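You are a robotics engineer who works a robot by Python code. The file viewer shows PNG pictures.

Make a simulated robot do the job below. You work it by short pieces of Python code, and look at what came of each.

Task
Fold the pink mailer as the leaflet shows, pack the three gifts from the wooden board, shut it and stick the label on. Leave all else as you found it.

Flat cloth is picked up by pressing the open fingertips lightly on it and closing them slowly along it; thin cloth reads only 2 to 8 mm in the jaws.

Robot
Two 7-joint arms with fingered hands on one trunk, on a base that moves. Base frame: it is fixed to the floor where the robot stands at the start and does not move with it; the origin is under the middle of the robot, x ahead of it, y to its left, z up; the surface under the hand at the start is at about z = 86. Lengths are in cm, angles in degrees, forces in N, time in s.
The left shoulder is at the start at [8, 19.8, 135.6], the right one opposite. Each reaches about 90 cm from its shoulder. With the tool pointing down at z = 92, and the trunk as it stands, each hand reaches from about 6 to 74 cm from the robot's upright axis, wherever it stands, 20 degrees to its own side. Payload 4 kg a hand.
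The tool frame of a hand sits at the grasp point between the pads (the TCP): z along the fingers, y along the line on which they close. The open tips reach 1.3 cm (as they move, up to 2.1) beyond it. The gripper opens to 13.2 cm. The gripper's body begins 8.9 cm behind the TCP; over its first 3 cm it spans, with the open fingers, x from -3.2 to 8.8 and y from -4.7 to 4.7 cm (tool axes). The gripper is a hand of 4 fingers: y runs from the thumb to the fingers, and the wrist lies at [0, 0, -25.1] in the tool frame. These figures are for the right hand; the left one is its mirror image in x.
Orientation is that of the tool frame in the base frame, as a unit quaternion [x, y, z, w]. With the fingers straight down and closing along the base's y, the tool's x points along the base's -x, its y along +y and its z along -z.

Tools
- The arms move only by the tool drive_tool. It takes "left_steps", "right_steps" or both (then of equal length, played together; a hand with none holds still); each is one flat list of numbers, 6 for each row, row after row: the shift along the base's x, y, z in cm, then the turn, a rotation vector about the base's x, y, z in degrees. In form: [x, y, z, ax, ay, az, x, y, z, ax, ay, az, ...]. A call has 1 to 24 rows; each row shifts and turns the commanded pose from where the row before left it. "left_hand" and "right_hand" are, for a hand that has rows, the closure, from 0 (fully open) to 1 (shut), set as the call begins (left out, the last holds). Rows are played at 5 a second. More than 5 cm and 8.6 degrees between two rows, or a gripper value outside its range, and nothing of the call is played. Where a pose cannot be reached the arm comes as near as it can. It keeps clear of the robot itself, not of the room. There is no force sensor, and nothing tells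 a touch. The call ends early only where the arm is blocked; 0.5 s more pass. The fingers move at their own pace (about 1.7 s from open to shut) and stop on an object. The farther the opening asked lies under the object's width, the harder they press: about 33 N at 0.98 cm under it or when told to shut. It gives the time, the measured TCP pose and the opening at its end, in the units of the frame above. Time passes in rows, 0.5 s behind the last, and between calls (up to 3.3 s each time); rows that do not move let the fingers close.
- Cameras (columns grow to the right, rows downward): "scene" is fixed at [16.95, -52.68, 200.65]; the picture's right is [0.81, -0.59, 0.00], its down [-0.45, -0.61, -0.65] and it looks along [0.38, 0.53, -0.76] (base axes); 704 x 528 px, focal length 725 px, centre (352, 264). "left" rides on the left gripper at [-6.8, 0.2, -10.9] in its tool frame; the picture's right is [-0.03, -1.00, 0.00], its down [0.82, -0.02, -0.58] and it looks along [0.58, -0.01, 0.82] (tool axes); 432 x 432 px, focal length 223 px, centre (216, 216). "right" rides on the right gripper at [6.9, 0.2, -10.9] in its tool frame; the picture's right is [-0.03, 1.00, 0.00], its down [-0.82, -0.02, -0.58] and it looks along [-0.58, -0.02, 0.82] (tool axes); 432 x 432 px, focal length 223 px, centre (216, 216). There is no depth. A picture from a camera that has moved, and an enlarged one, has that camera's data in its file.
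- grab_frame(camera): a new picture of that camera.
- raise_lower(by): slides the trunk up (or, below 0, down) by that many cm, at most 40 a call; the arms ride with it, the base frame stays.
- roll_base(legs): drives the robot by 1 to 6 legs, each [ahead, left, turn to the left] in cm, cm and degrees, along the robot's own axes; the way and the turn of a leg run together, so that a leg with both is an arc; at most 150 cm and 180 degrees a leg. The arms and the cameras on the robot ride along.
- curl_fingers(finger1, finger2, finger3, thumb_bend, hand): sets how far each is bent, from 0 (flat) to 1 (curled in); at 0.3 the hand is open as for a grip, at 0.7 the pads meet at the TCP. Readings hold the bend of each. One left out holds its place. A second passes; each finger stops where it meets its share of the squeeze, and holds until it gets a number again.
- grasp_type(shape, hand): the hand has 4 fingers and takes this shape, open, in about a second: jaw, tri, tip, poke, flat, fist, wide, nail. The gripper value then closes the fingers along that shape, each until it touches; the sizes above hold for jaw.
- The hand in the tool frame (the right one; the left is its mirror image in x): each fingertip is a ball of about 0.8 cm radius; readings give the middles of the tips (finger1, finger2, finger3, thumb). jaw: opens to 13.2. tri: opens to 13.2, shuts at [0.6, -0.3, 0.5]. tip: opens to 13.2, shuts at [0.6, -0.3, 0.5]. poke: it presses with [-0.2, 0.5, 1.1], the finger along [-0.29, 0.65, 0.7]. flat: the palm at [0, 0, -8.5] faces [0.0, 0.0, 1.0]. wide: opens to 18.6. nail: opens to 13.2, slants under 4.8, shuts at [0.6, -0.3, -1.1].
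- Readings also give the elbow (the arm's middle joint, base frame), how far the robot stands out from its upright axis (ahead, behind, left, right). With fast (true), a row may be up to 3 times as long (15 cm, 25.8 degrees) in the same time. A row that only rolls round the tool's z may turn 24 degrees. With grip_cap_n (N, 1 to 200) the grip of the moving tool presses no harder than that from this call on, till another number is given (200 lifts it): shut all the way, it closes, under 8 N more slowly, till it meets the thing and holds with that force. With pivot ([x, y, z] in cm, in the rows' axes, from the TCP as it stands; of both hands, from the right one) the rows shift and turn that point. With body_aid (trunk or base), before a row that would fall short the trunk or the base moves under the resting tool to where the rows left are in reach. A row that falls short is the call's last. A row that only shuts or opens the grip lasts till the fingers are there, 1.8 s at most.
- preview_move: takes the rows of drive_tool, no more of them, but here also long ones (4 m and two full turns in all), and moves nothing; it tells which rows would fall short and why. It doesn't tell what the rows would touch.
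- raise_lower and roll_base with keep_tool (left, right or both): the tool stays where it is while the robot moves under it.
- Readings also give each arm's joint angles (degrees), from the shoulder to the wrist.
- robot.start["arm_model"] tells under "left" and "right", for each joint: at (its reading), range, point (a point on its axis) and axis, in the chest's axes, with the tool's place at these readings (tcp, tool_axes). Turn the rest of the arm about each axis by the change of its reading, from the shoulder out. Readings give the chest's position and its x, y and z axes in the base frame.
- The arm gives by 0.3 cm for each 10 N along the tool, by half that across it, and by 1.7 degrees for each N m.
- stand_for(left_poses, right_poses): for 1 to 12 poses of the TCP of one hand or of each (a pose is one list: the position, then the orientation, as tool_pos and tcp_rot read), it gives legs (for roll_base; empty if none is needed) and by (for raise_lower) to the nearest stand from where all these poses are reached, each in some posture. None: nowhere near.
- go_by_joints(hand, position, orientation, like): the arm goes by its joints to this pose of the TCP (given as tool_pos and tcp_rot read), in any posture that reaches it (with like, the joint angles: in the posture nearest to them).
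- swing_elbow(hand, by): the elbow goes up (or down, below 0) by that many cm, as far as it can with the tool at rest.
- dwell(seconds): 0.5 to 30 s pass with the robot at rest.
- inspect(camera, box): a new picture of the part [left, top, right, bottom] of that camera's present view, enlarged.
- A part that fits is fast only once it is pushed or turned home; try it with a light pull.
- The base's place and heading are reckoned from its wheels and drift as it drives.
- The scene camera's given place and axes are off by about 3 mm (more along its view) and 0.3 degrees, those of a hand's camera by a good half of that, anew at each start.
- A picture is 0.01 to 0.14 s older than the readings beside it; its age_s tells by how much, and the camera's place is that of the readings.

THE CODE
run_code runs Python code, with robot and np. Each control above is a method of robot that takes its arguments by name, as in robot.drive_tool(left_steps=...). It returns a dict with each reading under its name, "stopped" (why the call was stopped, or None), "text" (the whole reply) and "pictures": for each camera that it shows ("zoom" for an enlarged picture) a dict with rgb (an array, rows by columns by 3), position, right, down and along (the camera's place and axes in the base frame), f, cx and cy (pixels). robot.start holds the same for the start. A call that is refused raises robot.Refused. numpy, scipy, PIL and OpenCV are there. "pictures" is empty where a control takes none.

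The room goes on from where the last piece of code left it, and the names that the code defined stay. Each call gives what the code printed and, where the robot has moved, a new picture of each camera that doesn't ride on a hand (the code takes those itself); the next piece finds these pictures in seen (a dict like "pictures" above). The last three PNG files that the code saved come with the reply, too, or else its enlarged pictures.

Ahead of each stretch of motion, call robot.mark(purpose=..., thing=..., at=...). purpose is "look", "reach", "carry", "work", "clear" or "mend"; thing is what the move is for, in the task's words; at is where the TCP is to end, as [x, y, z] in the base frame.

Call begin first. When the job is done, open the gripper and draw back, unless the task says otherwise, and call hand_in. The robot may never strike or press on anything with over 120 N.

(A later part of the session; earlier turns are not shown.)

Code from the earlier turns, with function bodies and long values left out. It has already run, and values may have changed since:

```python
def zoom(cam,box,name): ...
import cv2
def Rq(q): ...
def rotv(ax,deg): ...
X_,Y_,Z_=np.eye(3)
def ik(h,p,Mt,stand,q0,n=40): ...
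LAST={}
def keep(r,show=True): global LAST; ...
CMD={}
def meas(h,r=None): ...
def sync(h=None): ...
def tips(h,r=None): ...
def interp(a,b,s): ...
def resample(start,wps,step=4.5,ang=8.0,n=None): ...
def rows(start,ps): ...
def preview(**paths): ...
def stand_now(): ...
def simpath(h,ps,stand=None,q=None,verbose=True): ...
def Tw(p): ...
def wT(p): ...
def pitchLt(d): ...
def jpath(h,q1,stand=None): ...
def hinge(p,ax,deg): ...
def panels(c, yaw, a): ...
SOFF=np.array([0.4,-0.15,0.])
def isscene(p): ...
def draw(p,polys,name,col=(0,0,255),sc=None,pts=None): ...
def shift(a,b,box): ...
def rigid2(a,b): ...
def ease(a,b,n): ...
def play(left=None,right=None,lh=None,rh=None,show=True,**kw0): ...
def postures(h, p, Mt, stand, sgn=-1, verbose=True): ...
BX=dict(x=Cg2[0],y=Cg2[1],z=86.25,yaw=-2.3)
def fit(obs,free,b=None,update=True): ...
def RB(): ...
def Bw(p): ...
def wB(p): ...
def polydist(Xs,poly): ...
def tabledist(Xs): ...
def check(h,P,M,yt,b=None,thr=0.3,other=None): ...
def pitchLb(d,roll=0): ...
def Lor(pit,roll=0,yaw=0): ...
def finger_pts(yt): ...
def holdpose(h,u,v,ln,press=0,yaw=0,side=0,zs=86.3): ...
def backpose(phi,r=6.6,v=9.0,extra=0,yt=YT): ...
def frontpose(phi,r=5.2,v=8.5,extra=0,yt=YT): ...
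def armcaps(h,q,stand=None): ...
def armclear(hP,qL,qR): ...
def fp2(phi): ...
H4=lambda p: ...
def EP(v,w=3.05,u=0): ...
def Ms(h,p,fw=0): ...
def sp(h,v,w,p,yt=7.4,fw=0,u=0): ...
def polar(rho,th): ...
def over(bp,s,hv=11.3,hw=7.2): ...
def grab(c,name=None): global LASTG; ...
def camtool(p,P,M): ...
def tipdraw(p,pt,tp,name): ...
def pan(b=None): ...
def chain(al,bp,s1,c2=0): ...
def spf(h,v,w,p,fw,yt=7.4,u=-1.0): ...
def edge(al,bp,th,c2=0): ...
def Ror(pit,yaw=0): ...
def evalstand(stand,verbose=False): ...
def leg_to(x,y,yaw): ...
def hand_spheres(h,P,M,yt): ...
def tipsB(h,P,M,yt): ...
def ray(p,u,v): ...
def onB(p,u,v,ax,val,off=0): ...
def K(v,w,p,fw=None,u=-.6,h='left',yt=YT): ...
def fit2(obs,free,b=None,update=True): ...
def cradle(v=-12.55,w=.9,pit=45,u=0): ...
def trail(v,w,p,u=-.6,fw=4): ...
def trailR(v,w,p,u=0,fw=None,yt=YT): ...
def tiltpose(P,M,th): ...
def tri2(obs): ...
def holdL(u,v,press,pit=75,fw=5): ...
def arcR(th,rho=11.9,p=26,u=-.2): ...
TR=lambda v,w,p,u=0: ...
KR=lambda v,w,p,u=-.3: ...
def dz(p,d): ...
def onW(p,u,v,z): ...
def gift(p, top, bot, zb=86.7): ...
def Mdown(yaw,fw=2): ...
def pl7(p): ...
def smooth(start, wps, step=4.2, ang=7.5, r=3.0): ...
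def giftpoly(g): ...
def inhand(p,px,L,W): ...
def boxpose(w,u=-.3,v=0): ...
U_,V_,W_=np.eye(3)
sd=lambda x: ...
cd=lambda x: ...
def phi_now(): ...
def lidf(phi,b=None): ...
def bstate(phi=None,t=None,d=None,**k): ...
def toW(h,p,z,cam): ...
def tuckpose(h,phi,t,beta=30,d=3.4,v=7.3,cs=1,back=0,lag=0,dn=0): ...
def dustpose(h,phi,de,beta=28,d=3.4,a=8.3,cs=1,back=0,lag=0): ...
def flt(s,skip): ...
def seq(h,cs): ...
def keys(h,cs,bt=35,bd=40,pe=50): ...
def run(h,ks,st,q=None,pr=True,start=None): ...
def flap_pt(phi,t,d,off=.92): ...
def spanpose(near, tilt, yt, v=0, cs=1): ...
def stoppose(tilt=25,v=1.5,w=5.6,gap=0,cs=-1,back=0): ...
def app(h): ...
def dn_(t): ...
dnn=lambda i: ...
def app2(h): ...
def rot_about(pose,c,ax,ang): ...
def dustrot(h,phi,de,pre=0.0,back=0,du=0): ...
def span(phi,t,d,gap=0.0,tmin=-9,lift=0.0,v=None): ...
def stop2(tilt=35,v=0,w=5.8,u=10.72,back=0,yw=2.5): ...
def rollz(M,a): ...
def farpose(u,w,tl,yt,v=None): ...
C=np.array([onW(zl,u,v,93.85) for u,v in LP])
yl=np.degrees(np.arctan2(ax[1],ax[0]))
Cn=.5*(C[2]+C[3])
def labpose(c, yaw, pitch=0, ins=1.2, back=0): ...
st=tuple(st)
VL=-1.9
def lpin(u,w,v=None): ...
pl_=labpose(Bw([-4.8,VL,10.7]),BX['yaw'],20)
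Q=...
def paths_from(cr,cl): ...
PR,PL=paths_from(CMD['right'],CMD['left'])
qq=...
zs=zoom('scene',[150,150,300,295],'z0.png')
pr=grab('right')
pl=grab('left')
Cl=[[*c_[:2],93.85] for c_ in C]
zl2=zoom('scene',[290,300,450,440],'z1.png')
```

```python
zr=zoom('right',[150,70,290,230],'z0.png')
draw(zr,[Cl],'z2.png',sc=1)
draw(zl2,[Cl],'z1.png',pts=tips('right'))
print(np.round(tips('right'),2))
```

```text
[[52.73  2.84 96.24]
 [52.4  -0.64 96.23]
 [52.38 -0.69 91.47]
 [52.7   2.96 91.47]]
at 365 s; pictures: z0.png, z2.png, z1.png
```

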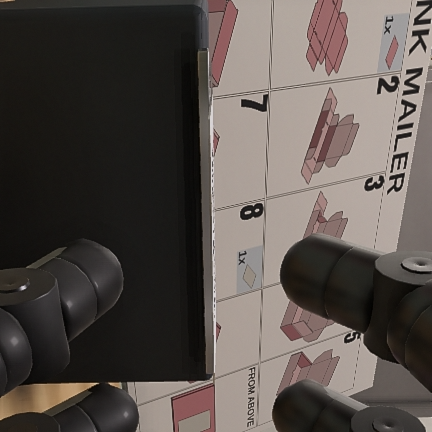

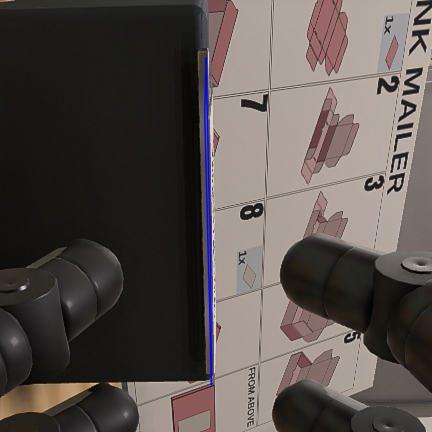

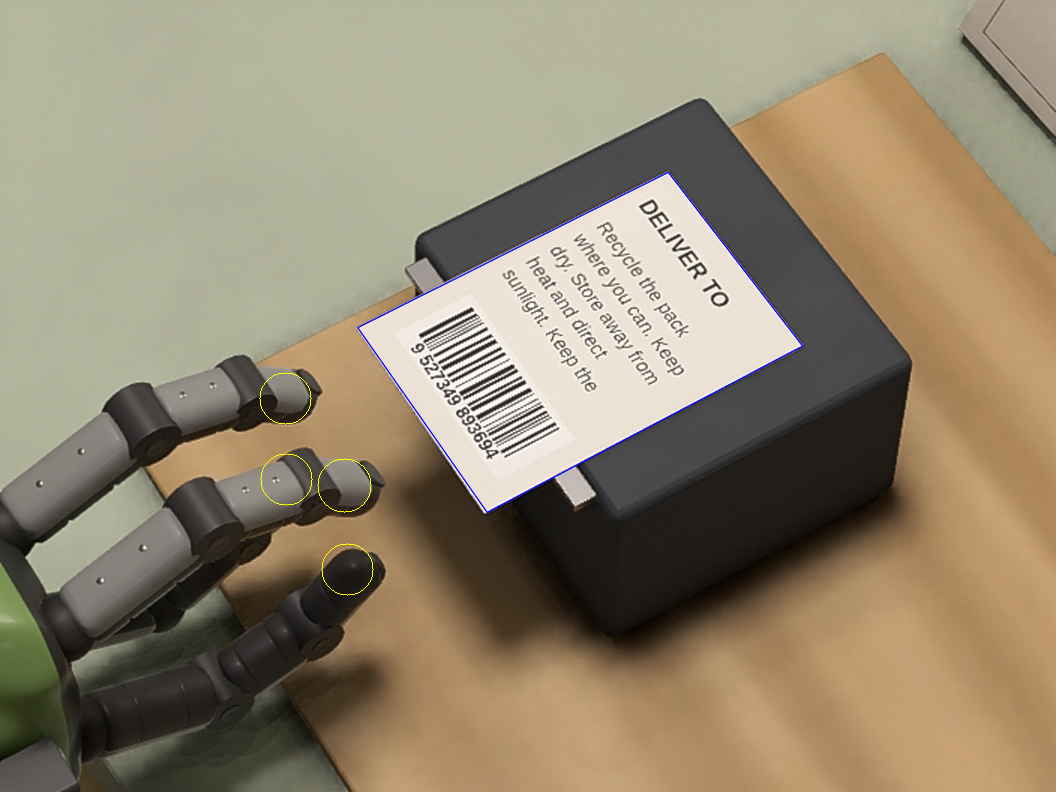

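```python
LG=labpose(Cn+[0,.25,.1],yl,ins=1.2)
play(right=ease(CMD['right'],LG,4),rh=.82,show=False)
play(right=[LG],rh=1)
print(np.round(tips('right'),2))
pr=grab('right');draw(pr,[Cl],'r1.png')
zl2=zoom('scene',[290,300,450,440],'z0.png');draw(zl2,[Cl],'z1.png',pts=tips('right'))
```

```text
t 368.4 stopped None
  left [63.24 47.51 99.27] dev [-0.1   0.05  0.02] rot dev [-0.16  0.   -0.12] w 0.0 q [ -21   40   21   44   49 -132   70]
  right [57.26  1.18 94.08] dev [ 0.02 -0.1   0.13] rot dev [0.24 0.33 0.12] w 0.02 q [ 47   2  12  60 120 -55 -98]
[[57.8   2.96 94.69]
 [57.67 -0.62 94.66]
 [57.61 -0.71 93.57]
 [57.83  2.96 93.57]]
at 368 s; pictures: scene, r1.png, z0.png, z1.png
```

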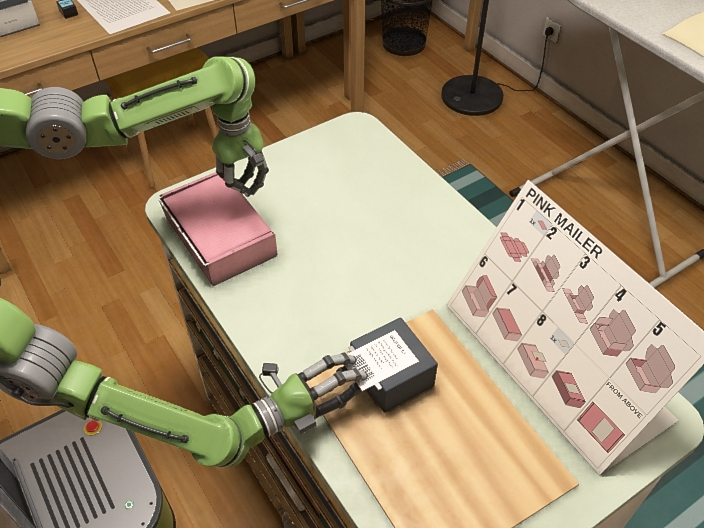

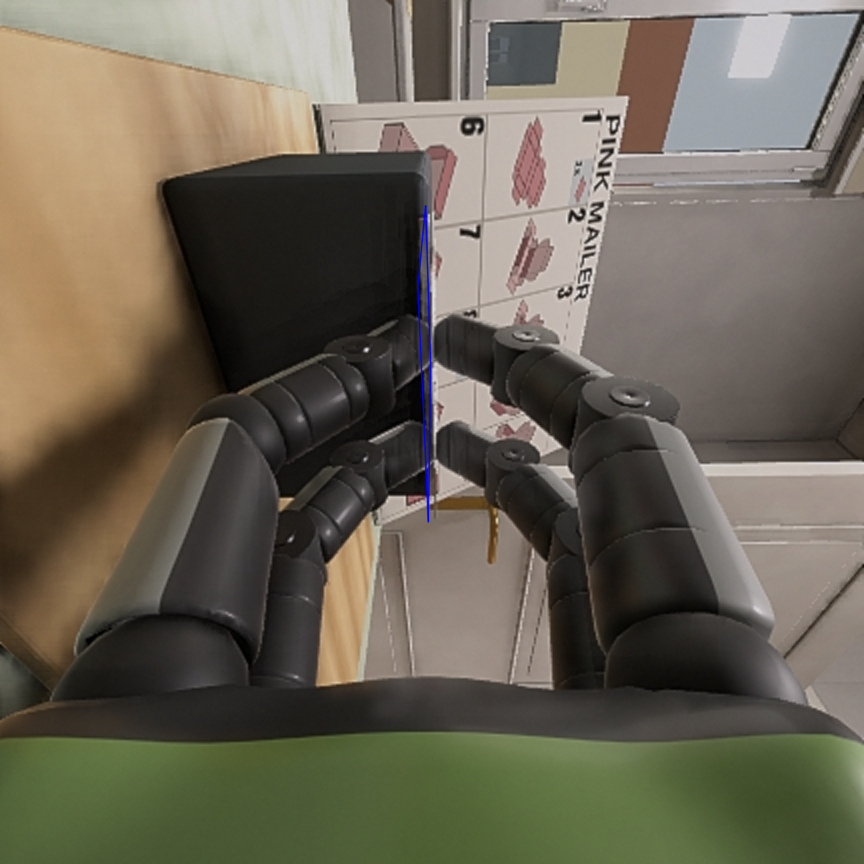

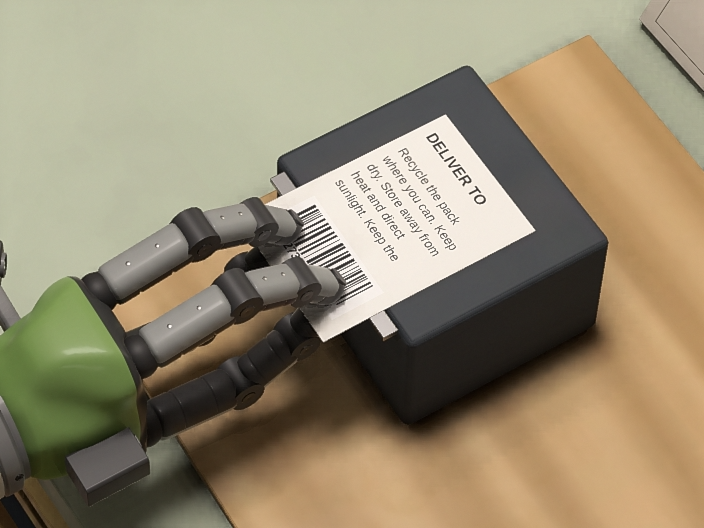

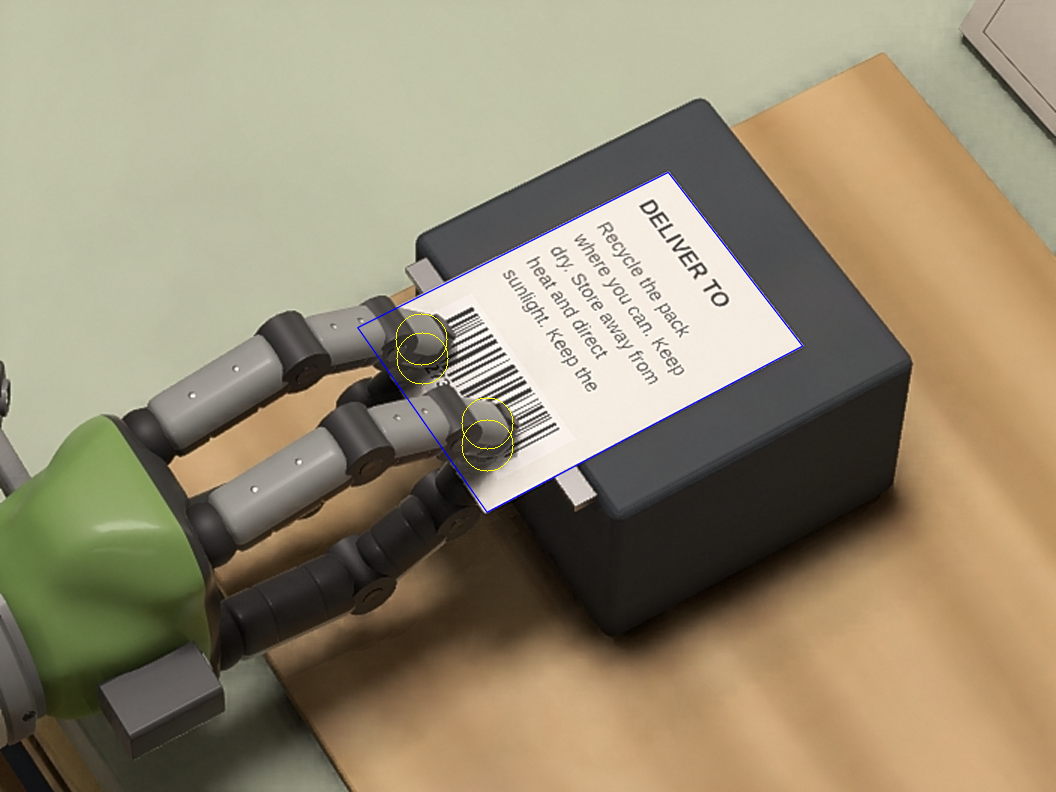

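```python
LG=CMD['right']
def lg(dx,dz_,pitch):
    Ry=rotv(Z_,yl);return LG[0]+Ry@[dx,0,dz_],rotv(Ry@Y_,pitch)@LG[1]
robot.mark(purpose='carry',thing='label onto the lid',at=[float(x) for x in Bw([-4.0,VL,10.3])])
play(right=[lg(-.1,.25,1),lg(-.4,.8,3),lg(-.9,1.7,5.5),lg(-1.4,2.7,8),lg(-1.7,3.4,9)])
pr=grab('right','r1.png')
zl2=zoom('scene',[290,290,450,430],'z0.png')
```

```text
t 370.0 stopped None
  left [63.23 47.5  99.28] dev [-0.11  0.04  0.03] rot dev [-0.16  0.   -0.12] w 0.0 q [ -21   40   20   44   49 -132   70]
  right [55.62  1.24 97.45] dev [ 0.07 -0.19  0.1 ] rot dev [0.37 0.46 0.14] w 0.02 q [ 48 -10  26  71  94 -54 -70]
at 370 s; pictures: scene, r1.png, z0.png
```

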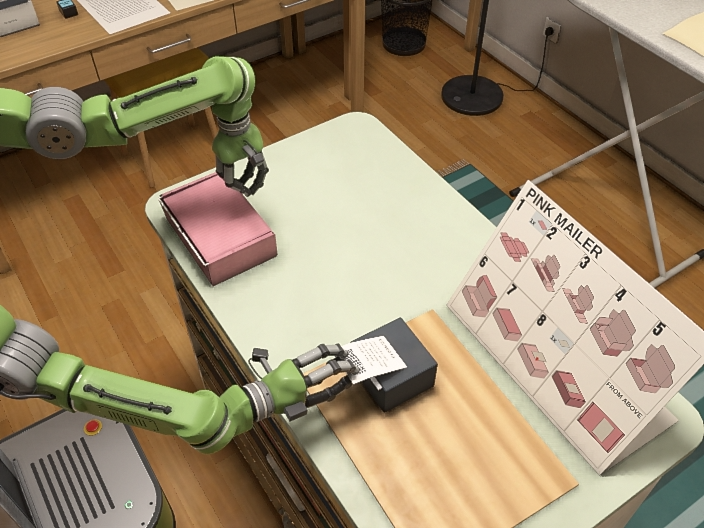

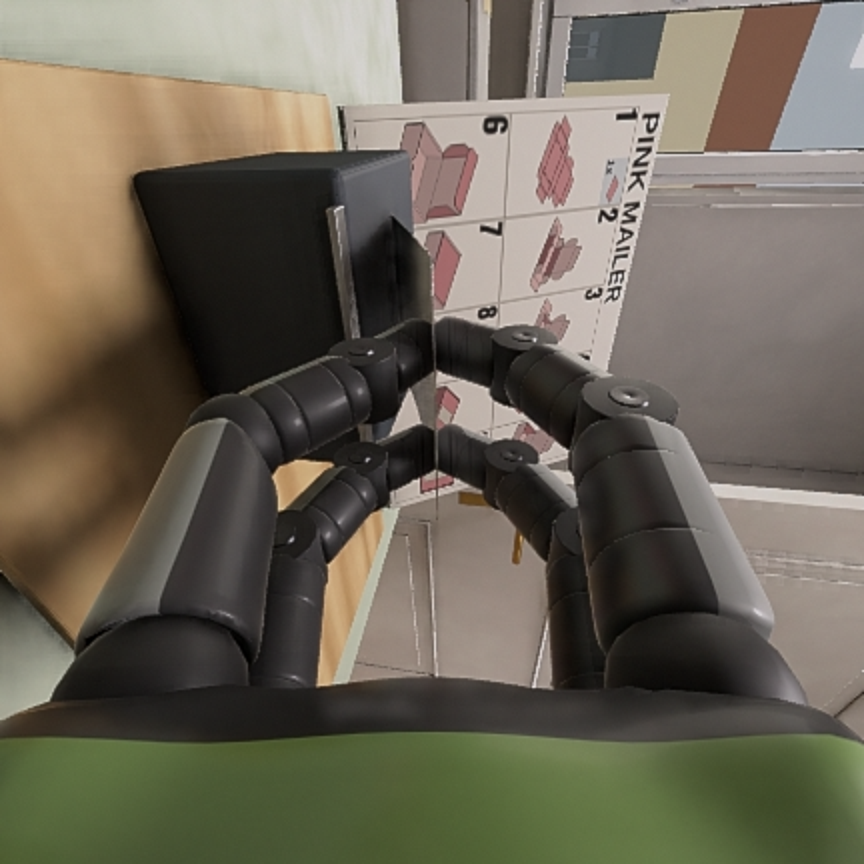

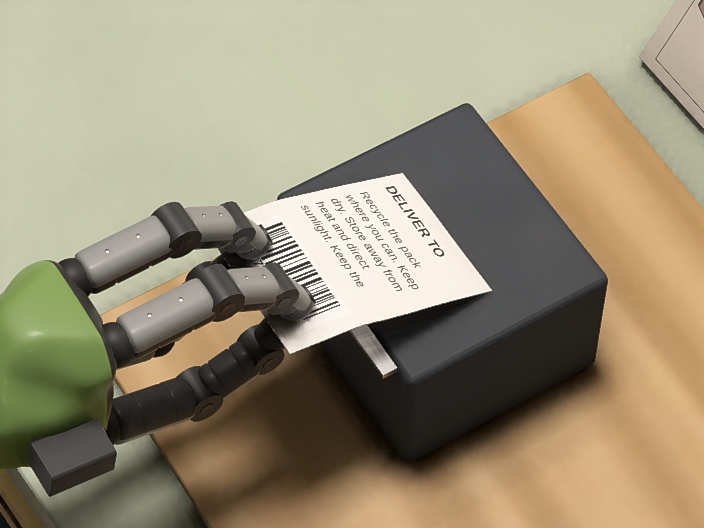

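```python
def lo(yaw,pitch): return labpose([0,0,0],yaw,pitch)[1]
c=CMD['right']
w=[(np.array([56.5,3.0,102.5]),lo(yl,14)),(np.array([59,14,104]),lo(-4.5,30)),(np.array([58,25,104]),lo(-3.5,33)),(np.array([54.5,33.5,102.5]),lo(BX['yaw'],24))]
PR=smooth(c,w,r=4,step=3.6)
qq=np.array(LAST['right_joint angles'])
for i,(P,M) in enumerate(PR):
    qq,e,pp=ik('right',P,M,stand_now(),qq,20)
    print(i,np.round(P,1),np.round(qq).astype(int),'%.1f'%e,'j3',np.round(pp[2]),check('right',P,M,.6,thr=1.5,other=('left',*CMD['left'],.7)))
t_=robot.preview_move(right_steps=rows(c,PR))['text'];print(t_)
if 'every row is in reach' in t_:
    play(right=PR)
    pr=grab('right','r1.png');pl=grab('left','l1.png')
    zl3=zoom('scene',[160,150,340,330],'z0.png')
```

```text
0 [55.8  1.9 98.9] [ 47 -11  28  73  89 -54 -65] 0.0 j3 [  6.  34. 122.] 
1 [ 56.4   3.2 101.5] [ 45 -15  35  77  79 -55 -53] 0.0 j3 [  5.  35. 122.] 
2 [ 57.2   6.1 102.9] [ 40 -20  41  80  66 -56 -39] 0.0 j3 [  4.  35. 123.] 
3 [ 58.    9.6 103.4] [ 34 -24  46  82  55 -58 -27] 0.0 j3 [  3.  36. 123.] 
4 [ 58.6  12.9 103.8] [ 28 -26  50  84  46 -61 -16] 0.0 j3 [  2.  35. 123.] 
5 [ 58.7  16.5 104. ] [ 22 -29  53  86  39 -63  -7] 0.0 j3 [  1.  35. 124.] 
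6 [ 58.5  19.9 104. ] [ 17 -32  54  88  33 -63  -1] 0.0 j3 [ -0.  35. 124.] 
7 [ 58.   23.3 103.9] [ 11 -34  54  91  27 -63   5] 0.0 j3 [ -1.  34. 124.] 
8 [ 57.2  26.8 103.6] [  5 -37  52  95  20 -59  11] 0.0 j3 [ -2.  33. 125.] 
9 [ 56.   29.9 103.1] [ -2 -39  48  99  12 -52  16] 0.0 j3 [ -2.  32. 125.] 
10 [ 55.   32.4 102.7] [ -7 -40  44 101   2 -47  23] 0.0 j3 [ -3.  31. 126.] 
11 [ 54.5  33.5 102.5] [-10 -40  41 103  -2 -46  27] 0.0 j3 [ -3.  30. 126.] 
every row is in reach
right fingertips at the last pose, as now bent (base frame): [[55.2, 35.1, 103.0], [55.1, 31.5, 103.0], [54.7, 31.6, 102.1], [54.8, 35.2, 102.2]]
t 373.6 stopped None
  left [63.22 47.55 99.28] dev [-0.12  0.09  0.03] rot dev [-0.32  0.01 -0.12] w 0.0 q [ -21   40   20   44   49 -132   70]
  right [ 54.7   33.43 102.49] dev [ 0.2  -0.07 -0.01] rot dev [0.34 0.37 0.34] w 0.02 q [-10 -45  48  99  -3 -44  27]
at 374 s; pictures: scene, r1.png, l1.png, z0.png
```

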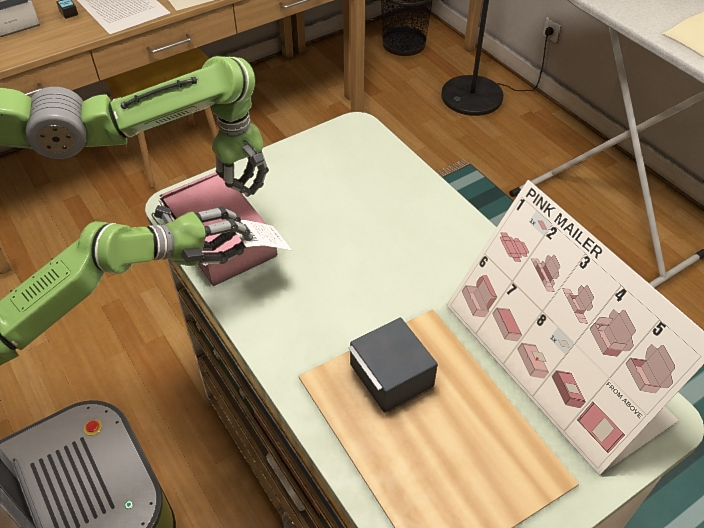

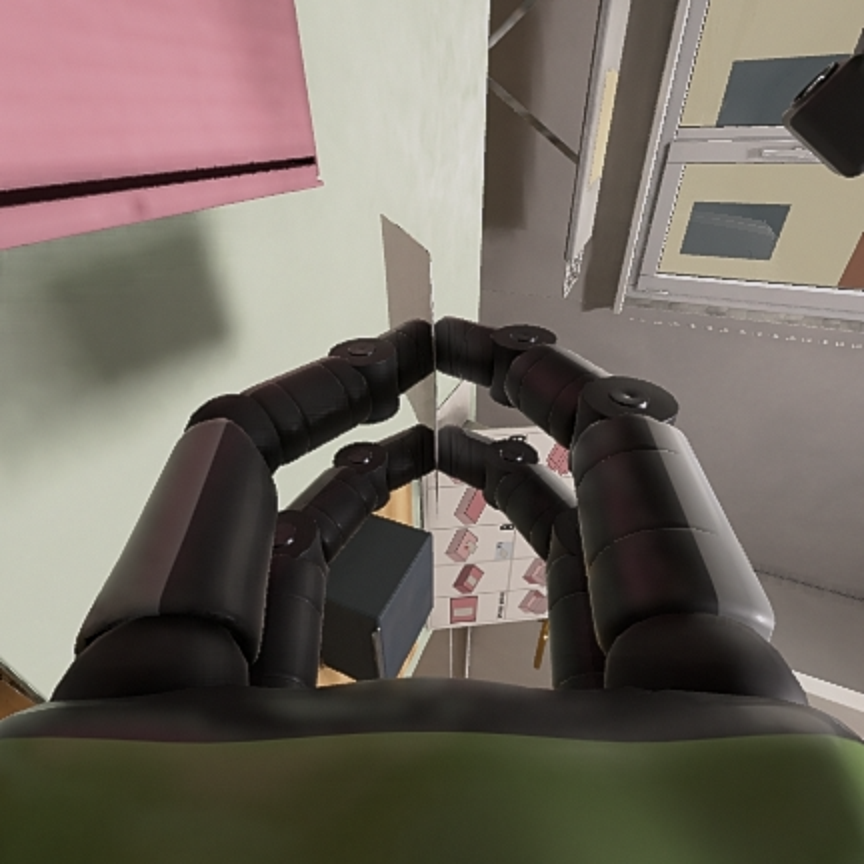

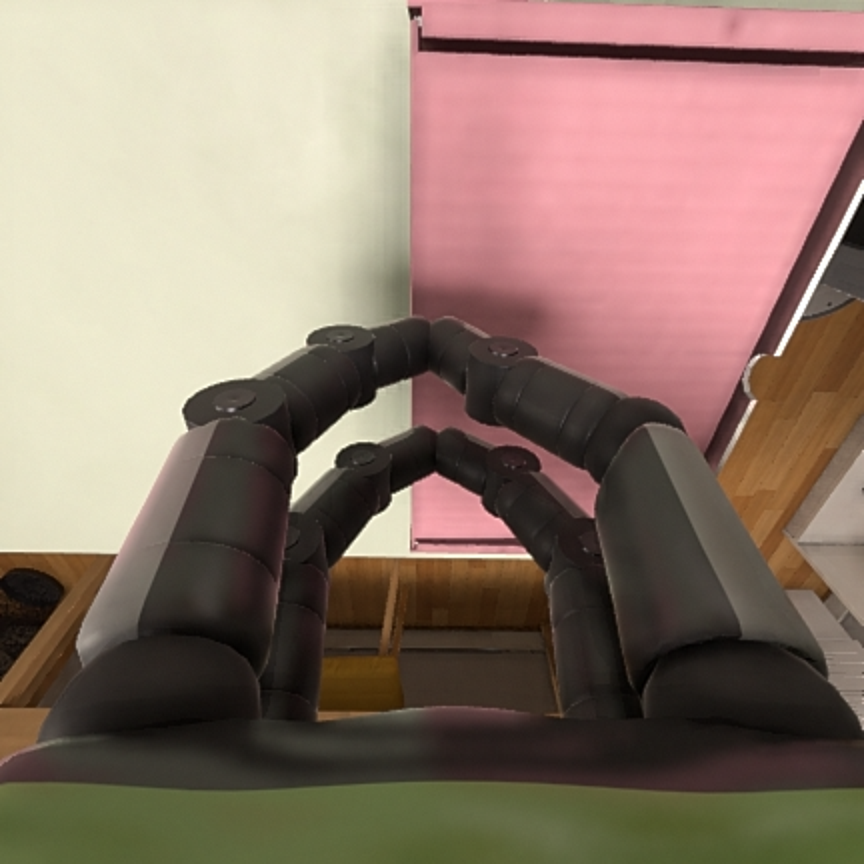

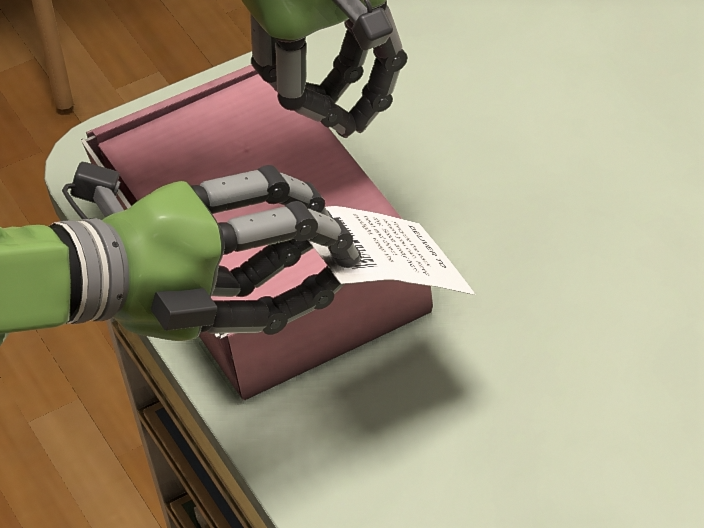

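```python
P,M=meas('right');tf=lambda X:np.round((X-P)@M,2)
X,e=tri2([(pr,383/2,214/2),(zl3,420,222)]);print('far left',np.round(X,2),e,'tool',tf(X))
def onT(p,u,v,ax,val):
    o,d=ray(p,u,v);o=o+(SOFF if isscene(p) else 0);o=(o-P)@M;d=d@M;return np.round(o+d*(val-o[ax])/d[ax],2)
print('tool y axis',M[:,1],'x',M[:,0])
for n,(u,v) in dict(farR=(476,294),kinkR=(413,279),nearR=(341,283)).items(): print(n,onT(zl3,u,v,0,-3.85))
for n,(u,v) in dict(farL=(420,222),kinkL=(377,213)).items(): print(n,onT(zl3,u,v,0,3.75))
print('nearR y=0',onT(zl3,341,283,1,0))
for n,(u,v) in dict(farL=(383,214),kinkL=(430,250)).items(): print('cam',n,onT(pr,u/2,v/2,0,3.75))
# lid corners
for w_ in (6.6,6.85):
    print(w_,'scene',[np.round(wB(onW(zs,u,v,86.25+w_)),2)[:2].tolist() for u,v in [(129,181),(348,82),(521,296),(289,404)]])
    print(w_,'left cam',[np.round(onB(pl,u/2,v/2,2,w_),2)[:2].tolist() for u,v in [(421,50),(860,67),(414,300),(414,540),(860,118),(708,455)]])
    print(w_,'right cam',[np.round(onB(pr,u/2,v/2,2,w_),2)[:2].tolist() for u,v in [(315,156),(0,192),(294,2)]])
```

```text
far left [63.1  36.5  96.54] [0.01, 0.01] tool [ 3.37 -2.02 10.  ]
tool y axis [ 0.41 -0.02  0.91] x [0.04 1.   0.01]
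farR [-3.85 -2.52 10.29]
kinkR [-3.85 -0.51  4.59]
nearR [-3.85 -0.11 -0.93]
farL [ 3.75 -2.36 10.35]
kinkL [ 3.75 -1.2   6.49]
nearR y=0 [-3.97  0.   -1.04]
cam farL [ 3.75 -1.78  7.67]
cam kinkL [3.75 0.01 1.9 ]
6.6 scene [[-7.37, 9.76], [7.12, 10.37], [7.16, -10.81], [-7.2, -10.89]]
6.6 left cam [[6.8, -10.37], [-6.74, -10.3], [7.0, -2.71], [6.98, 11.47], [-7.48, -9.04], [-7.82, 4.84]]
6.6 right cam [[7.58, -10.78], [-4.78, -10.73], [7.74, -5.78]]
6.85 scene [[-7.44, 9.49], [7.02, 10.1], [7.06, -11.02], [-7.26, -11.11]]
6.85 left cam [[6.79, -10.35], [-6.55, -10.28], [6.99, -2.8], [6.98, 11.19], [-7.29, -9.03], [-7.62, 4.65]]
6.85 right cam [[7.25, -10.76], [-4.9, -10.71], [7.41, -5.85]]
at 374 s; pictures: none, as the robot has not moved
```

```python
zf=zoom('scene',[565,390,635,460],'z0.png')
zg=zoom('scene',[510,325,595,415],'z1.png')
```

```text
at 374 s; pictures: z0.png, z1.png
```

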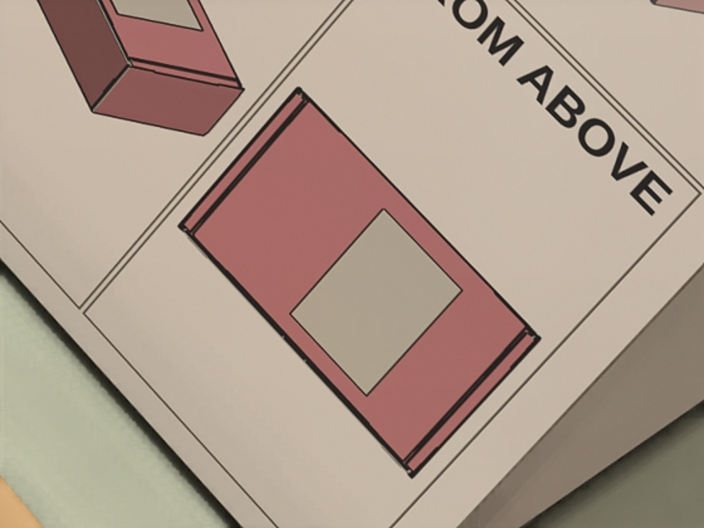

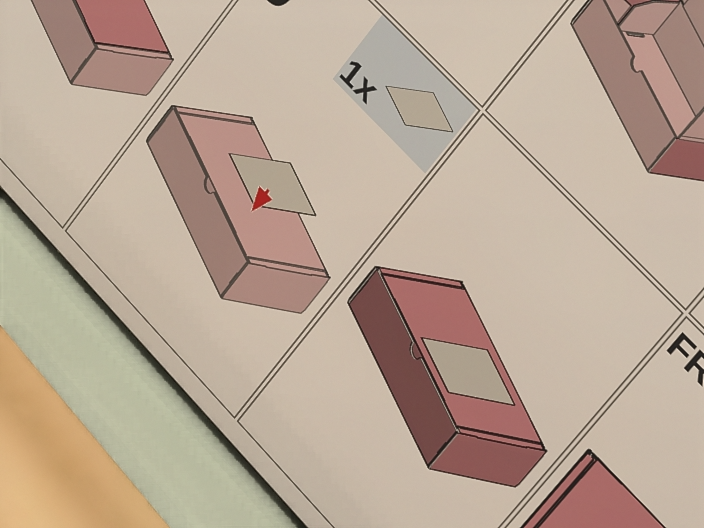

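```python
Hh=cv2.getPerspectiveTransform(np.float32([(300,88),(540,338),(413,477),(178,227)]),np.float32([(7.57,11.65),(7.57,-11.65),(-7.57,-11.65),(-7.57,11.65)]))
q_=cv2.perspectiveTransform(np.float32([[(384,208),(462,290),(366,396),(290,314)]]),Hh)[0];print(np.round(q_,2),q_.mean(0))
UC,VC=0.0+.0,-0.25+float(q_.mean(0)[1]);WL=6.72   # label centre and lid top in the model frame
def lay(pitch,alpha,lift=0.0,du=0,dv=0):
    # far edge at the target; alpha: slope of the far half; near half along tool z
    E=np.array([UC+5.7+du,VC+dv,WL+lift]);Kk=E+5.7*np.array([-cd(alpha),0,sd(alpha)])
    M=lo(0,pitch);p=Kk-M@np.array([-.2,-.15,4.72])
    return Bw(p),RB()@M
BX.update(bstate(phi=-1,t=88))
for a in [(24,43,1.8),(24,43,0),(28,32,0),(32,21,0),(36,10,0),(39,1,0)]:
    p=lay(*a);print(a,np.round(wB(p[0]),2),check('right',*p,.6,thr=1.2,other=('left',*CMD['left'],.7)),'| left pin:',check('right',*p,.6,thr=1.0,other=('left',*lpin(3.8,7.5,VC),.7)))
c=CMD['right'];hv=lay(24,43,1.8)
PR=smooth(c,[(hv[0]+RB()@[.3,-6,1.2],hv[1]),hv],step=3.2)
for P_,M_ in PR:
    far=P_+M_@[3.5,-2.1,10.05];kk=P_+M_@[3.6,-.2,4.7];print(np.round(wB(P_),1),'far',np.round(wB(far),1),'kink',np.round(wB(kk),1))
preview(right=PR+[lay(24,43),lay(32,21),lay(39,1)])
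```

```text
[[ 5.75  1.92]
 [ 5.72 -5.67]
 [-5.83 -5.66]
 [-5.76  1.89]] [-0.03 -1.88]
(24, 43, 1.8) [-2.72 -1.93 14.46]  | left pin: fc+_shaft/other -0.1, fc+_tip/other -0.4, fc-_shaft/other 0.4, fc-_tip/other -0.2, fo+_shaft/other -0.1, fo+_tip/other -0.4, fo-_shaft/other 0.4, fo-_tip/other -0.2
(24, 43, 0) [-2.72 -1.93 12.66]  | left pin: fc+_shaft/other -0.5, fc+_tip/other -0.8, fc-_shaft/other 0.3, fc-_tip/other -0.6, fo+_shaft/other -0.5, fo+_tip/other -0.8, fo-_shaft/other 0.3, fo-_tip/other -0.6
(28, 32, 0) [-3.23 -1.93 12.09]  | left pin: fc+_shaft/other -0.1, fc+_tip/other -0.6, fc-_shaft/other 1.0, fc-_tip/other 0.1, fo+_shaft/other -0.1, fo+_tip/other -0.6, fo-_shaft/other 1.0, fo-_tip/other 0.1
(32, 21, 0) [-3.54 -1.93 11.39]  | left pin: fc+_shaft/other -0.1, fc+_tip/other -0.2, fc-_tip/other 0.7, fo+_shaft/other -0.1, fo+_tip/other -0.2, fo-_tip/other 0.7
(36, 10, 0) [-3.64 -1.93 10.61]  | left pin: fc+_shaft/other -0.1, fc+_tip/other 0.1, fo+_shaft/other -0.1, fo+_tip/other 0.1
(39, 1, 0) [-3.57 -1.93  9.91] fc-_shaft/lid 1.2, fo-_shaft/lid 1.2 | left pin: fc+_shaft/other -0.2, fc+_tip/other 0.5, fo+_shaft/other -0.2, fo+_tip/other 0.5
[ -1.8 -15.1  16.2] far [  6.5 -11.6  10.2] kink [  2.4 -11.5  14.1]
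[ -2.  -12.8  16. ] far [ 6.3 -9.3 10. ] kink [ 2.2 -9.2 13.9]
[ -2.2 -10.1  15.8] far [ 6.1 -6.6  9.8] kink [ 2.  -6.5 13.7]
[-2.4 -7.4 15.5] far [ 5.9 -3.9  9.5] kink [ 1.8 -3.8 13.4]
[-2.6 -4.9 15.1] far [ 5.8 -1.4  9.1] kink [ 1.6 -1.3 13. ]
[-2.7 -2.9 14.7] far [5.7 0.6 8.6] kink [ 1.5  0.7 12.6]
[-2.7 -1.9 14.5] far [5.6 1.6 8.5] kink [ 1.5  1.7 12.4]
every row is in reach
right fingertips at the last pose, as now bent (base frame): [[54.1, 49.5, 96.5], [53.9, 45.9, 96.5], [53.3, 46.0, 95.7], [53.4, 49.6, 95.9]]
at 374 s; pictures: scene
```

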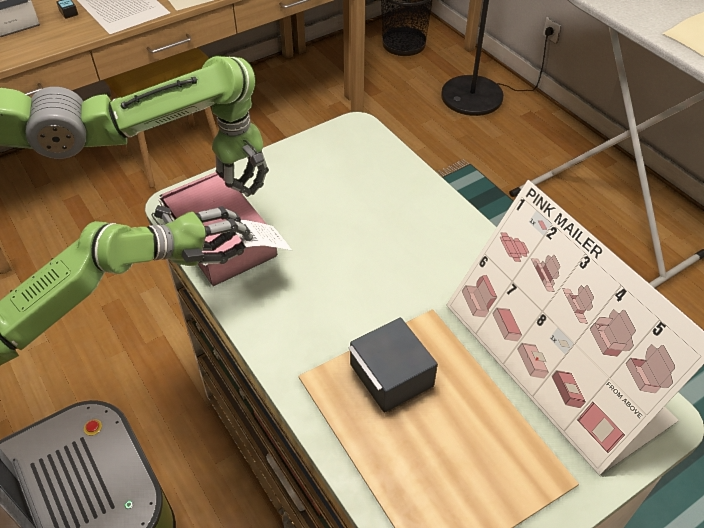

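```python
play(right=PR)
pr=grab('right');pl=grab('left');zl3=zoom('scene',[150,140,310,300],'z0.png')
def tgt(): return [Bw([UC+su*5.7,VC+sv*3.8,WL]) for su,sv in [(1,1),(1,-1),(-1,-1),(-1,1)]]
def lidq(): return [Bw([UC+su*7.2,VC+1.88+sv*10.5,WL]) for su,sv in [(1,1),(1,-1),(-1,-1),(-1,1)]]
draw(pl,[tgt(),lidq()],'l1.png');draw(pr,[tgt(),lidq()],'r1.png');draw(zl3,[tgt(),lidq()],'z1.png')
```

```text
t 375.5 stopped None
  left [63.19 47.33 99.28] dev [-0.15 -0.13  0.03] rot dev [-0.32  0.01 -0.12] w 0.0 q [ -21   40   20   44   49 -132   70]
  right [ 54.15  47.96 100.91] dev [0.02 0.1  0.2 ] rot dev [0.2  0.37 0.25] w 0.02 q [-40 -32  44  90 -30 -62  68]
at 376 s; pictures: scene, l1.png, r1.png, z1.png
```

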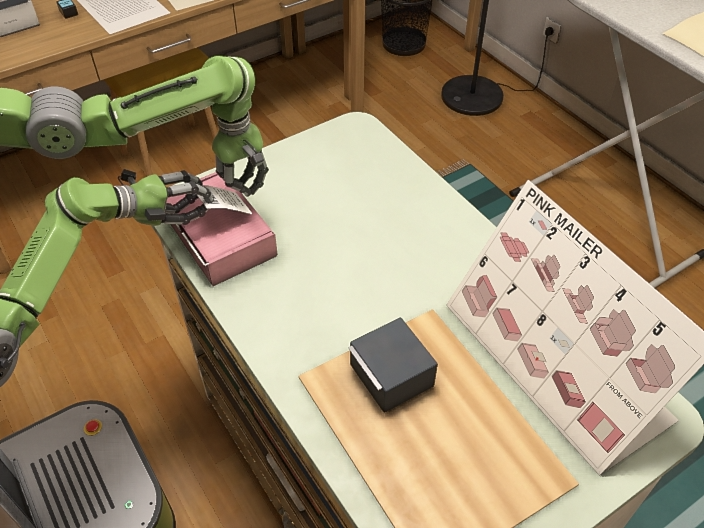

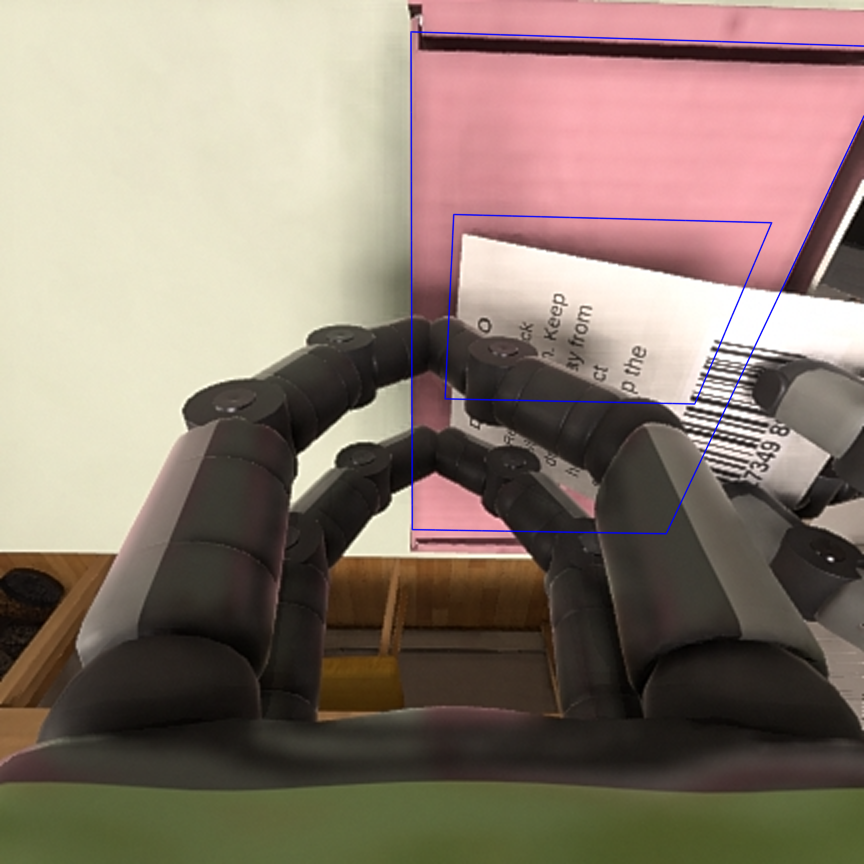

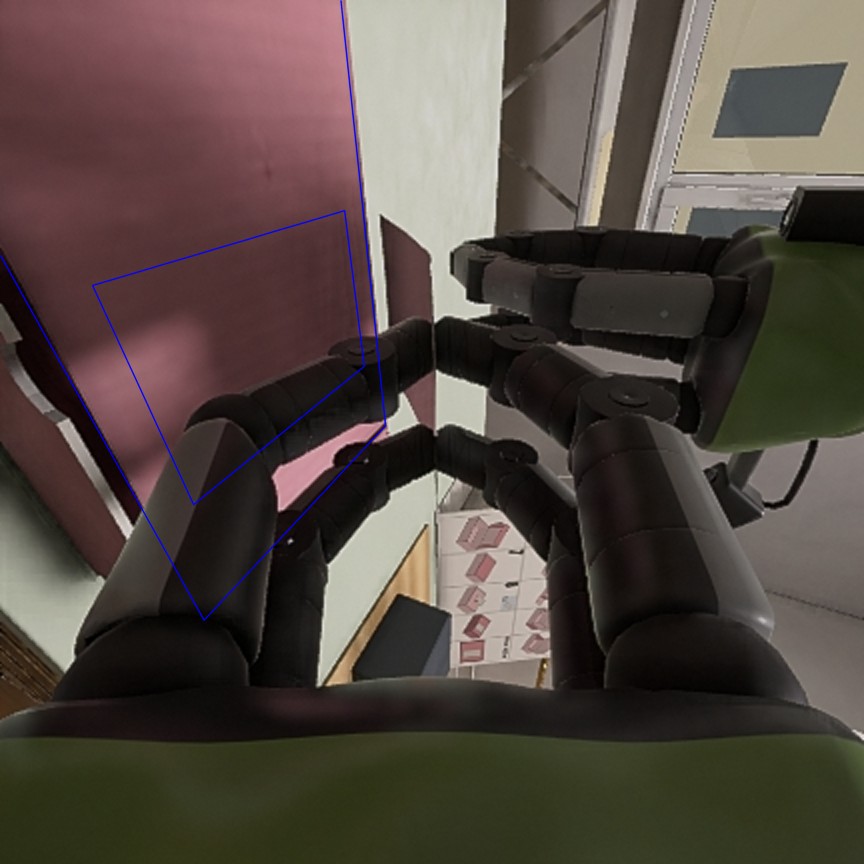

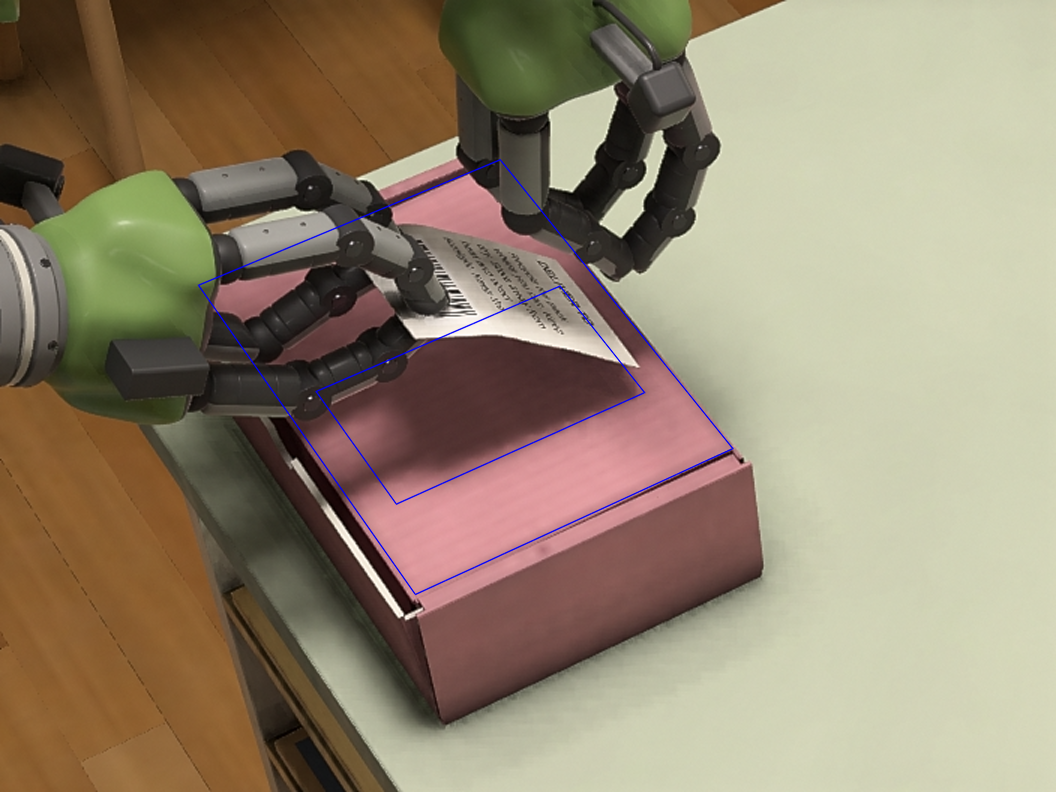

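```python
X,e=tri2([(pr,381/2,214/2),(zl3,556/1.5,254/1.5)]);print('farL',np.round(wB(X),2),e)
X,e=tri2([(pl,463/2,234/2),(zl3,638/1.5,366/1.5)]);print('farR',np.round(wB(X),2),e)
for w_ in (8.4,8.7):
    print(w_,'left cam farR',np.round(onB(pl,463/2,234/2,2,w_),2),'edge',np.round(onB(pl,450/2,430/2,2,w_),2),'scene farR',np.round(wB(onW(zl3,638/1.5,366/1.5,86.25+w_)),2),'farL',np.round(wB(onW(zl3,556/1.5,254/1.5,86.25+w_)),2))
print('lid left cam',[np.round(onB(pl,u/2,v/2,2,WL),2)[:2].tolist() for u,v in [(421,50),(860,66),(412,300),(412,540)]])
print('lid scene',[np.round(wB(onW(zl3,u/1.5,v/1.5,86.25+WL)),2)[:2].tolist() for u,v in [(734,452),(600,520),(415,596),(660,356)]])
```

```text
farL [5.73 1.63 8.57] [0.04, 0.04]
farR [ 5.55 -5.65  8.16] [0.14, 0.14]
8.4 left cam farR [ 5.45 -5.62  8.4 ] edge [5.51 2.22 8.4 ] scene farR [ 5.57 -5.96  8.4 ] farL [5.83 1.85 8.4 ]
8.7 left cam farR [ 5.47 -5.67  8.7 ] edge [5.53 2.01 8.7 ] scene farR [ 5.45 -6.24  8.7 ] farL [5.72 1.55 8.7 ]
lid left cam [[6.9, -10.35], [-6.36, -10.29], [7.19, -2.82], [7.22, 11.12]]
lid scene [[7.14, -10.94], [0.78, -11.25], [-7.25, -10.81], [7.26, -4.39]]
at 376 s; pictures: none, as the robot has not moved
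```

```python
DU=.12
LS=[(24,43,1.2),(24,43,.5),(24,42.5,0),(26,38,0),(29,30,-.05),(32,22,-.05),(35,14,-.1),(37.5,7,-.1),(39,2,-.1),(39,1,-.1)]
play(right=[lay(*a,du=DU) for a in LS])
pr=grab('right');pl=grab('left');zl3=zoom('scene',[150,140,310,300],'z0.png')
draw(pl,[tgt(),lidq()],'l1.png');draw(pr,[tgt(),lidq()],'r1.png');draw(zl3,[tgt(),lidq()],'z1.png')
```

```text
t 377.8 stopped None
  left [63.18 47.32 99.28] dev [-0.16 -0.14  0.03] rot dev [-0.32  0.01 -0.12] w 0.0 q [ -21   40   20   44   49 -132   70]
  right [53.61 47.77 96.11] dev [ 0.21 -0.12  0.05] rot dev [ 0.24 -0.03  0.06] w 0.02 q [-37 -30  48  85 -11 -72  62]
at 378 s; pictures: scene, l1.png, r1.png, z1.png
```

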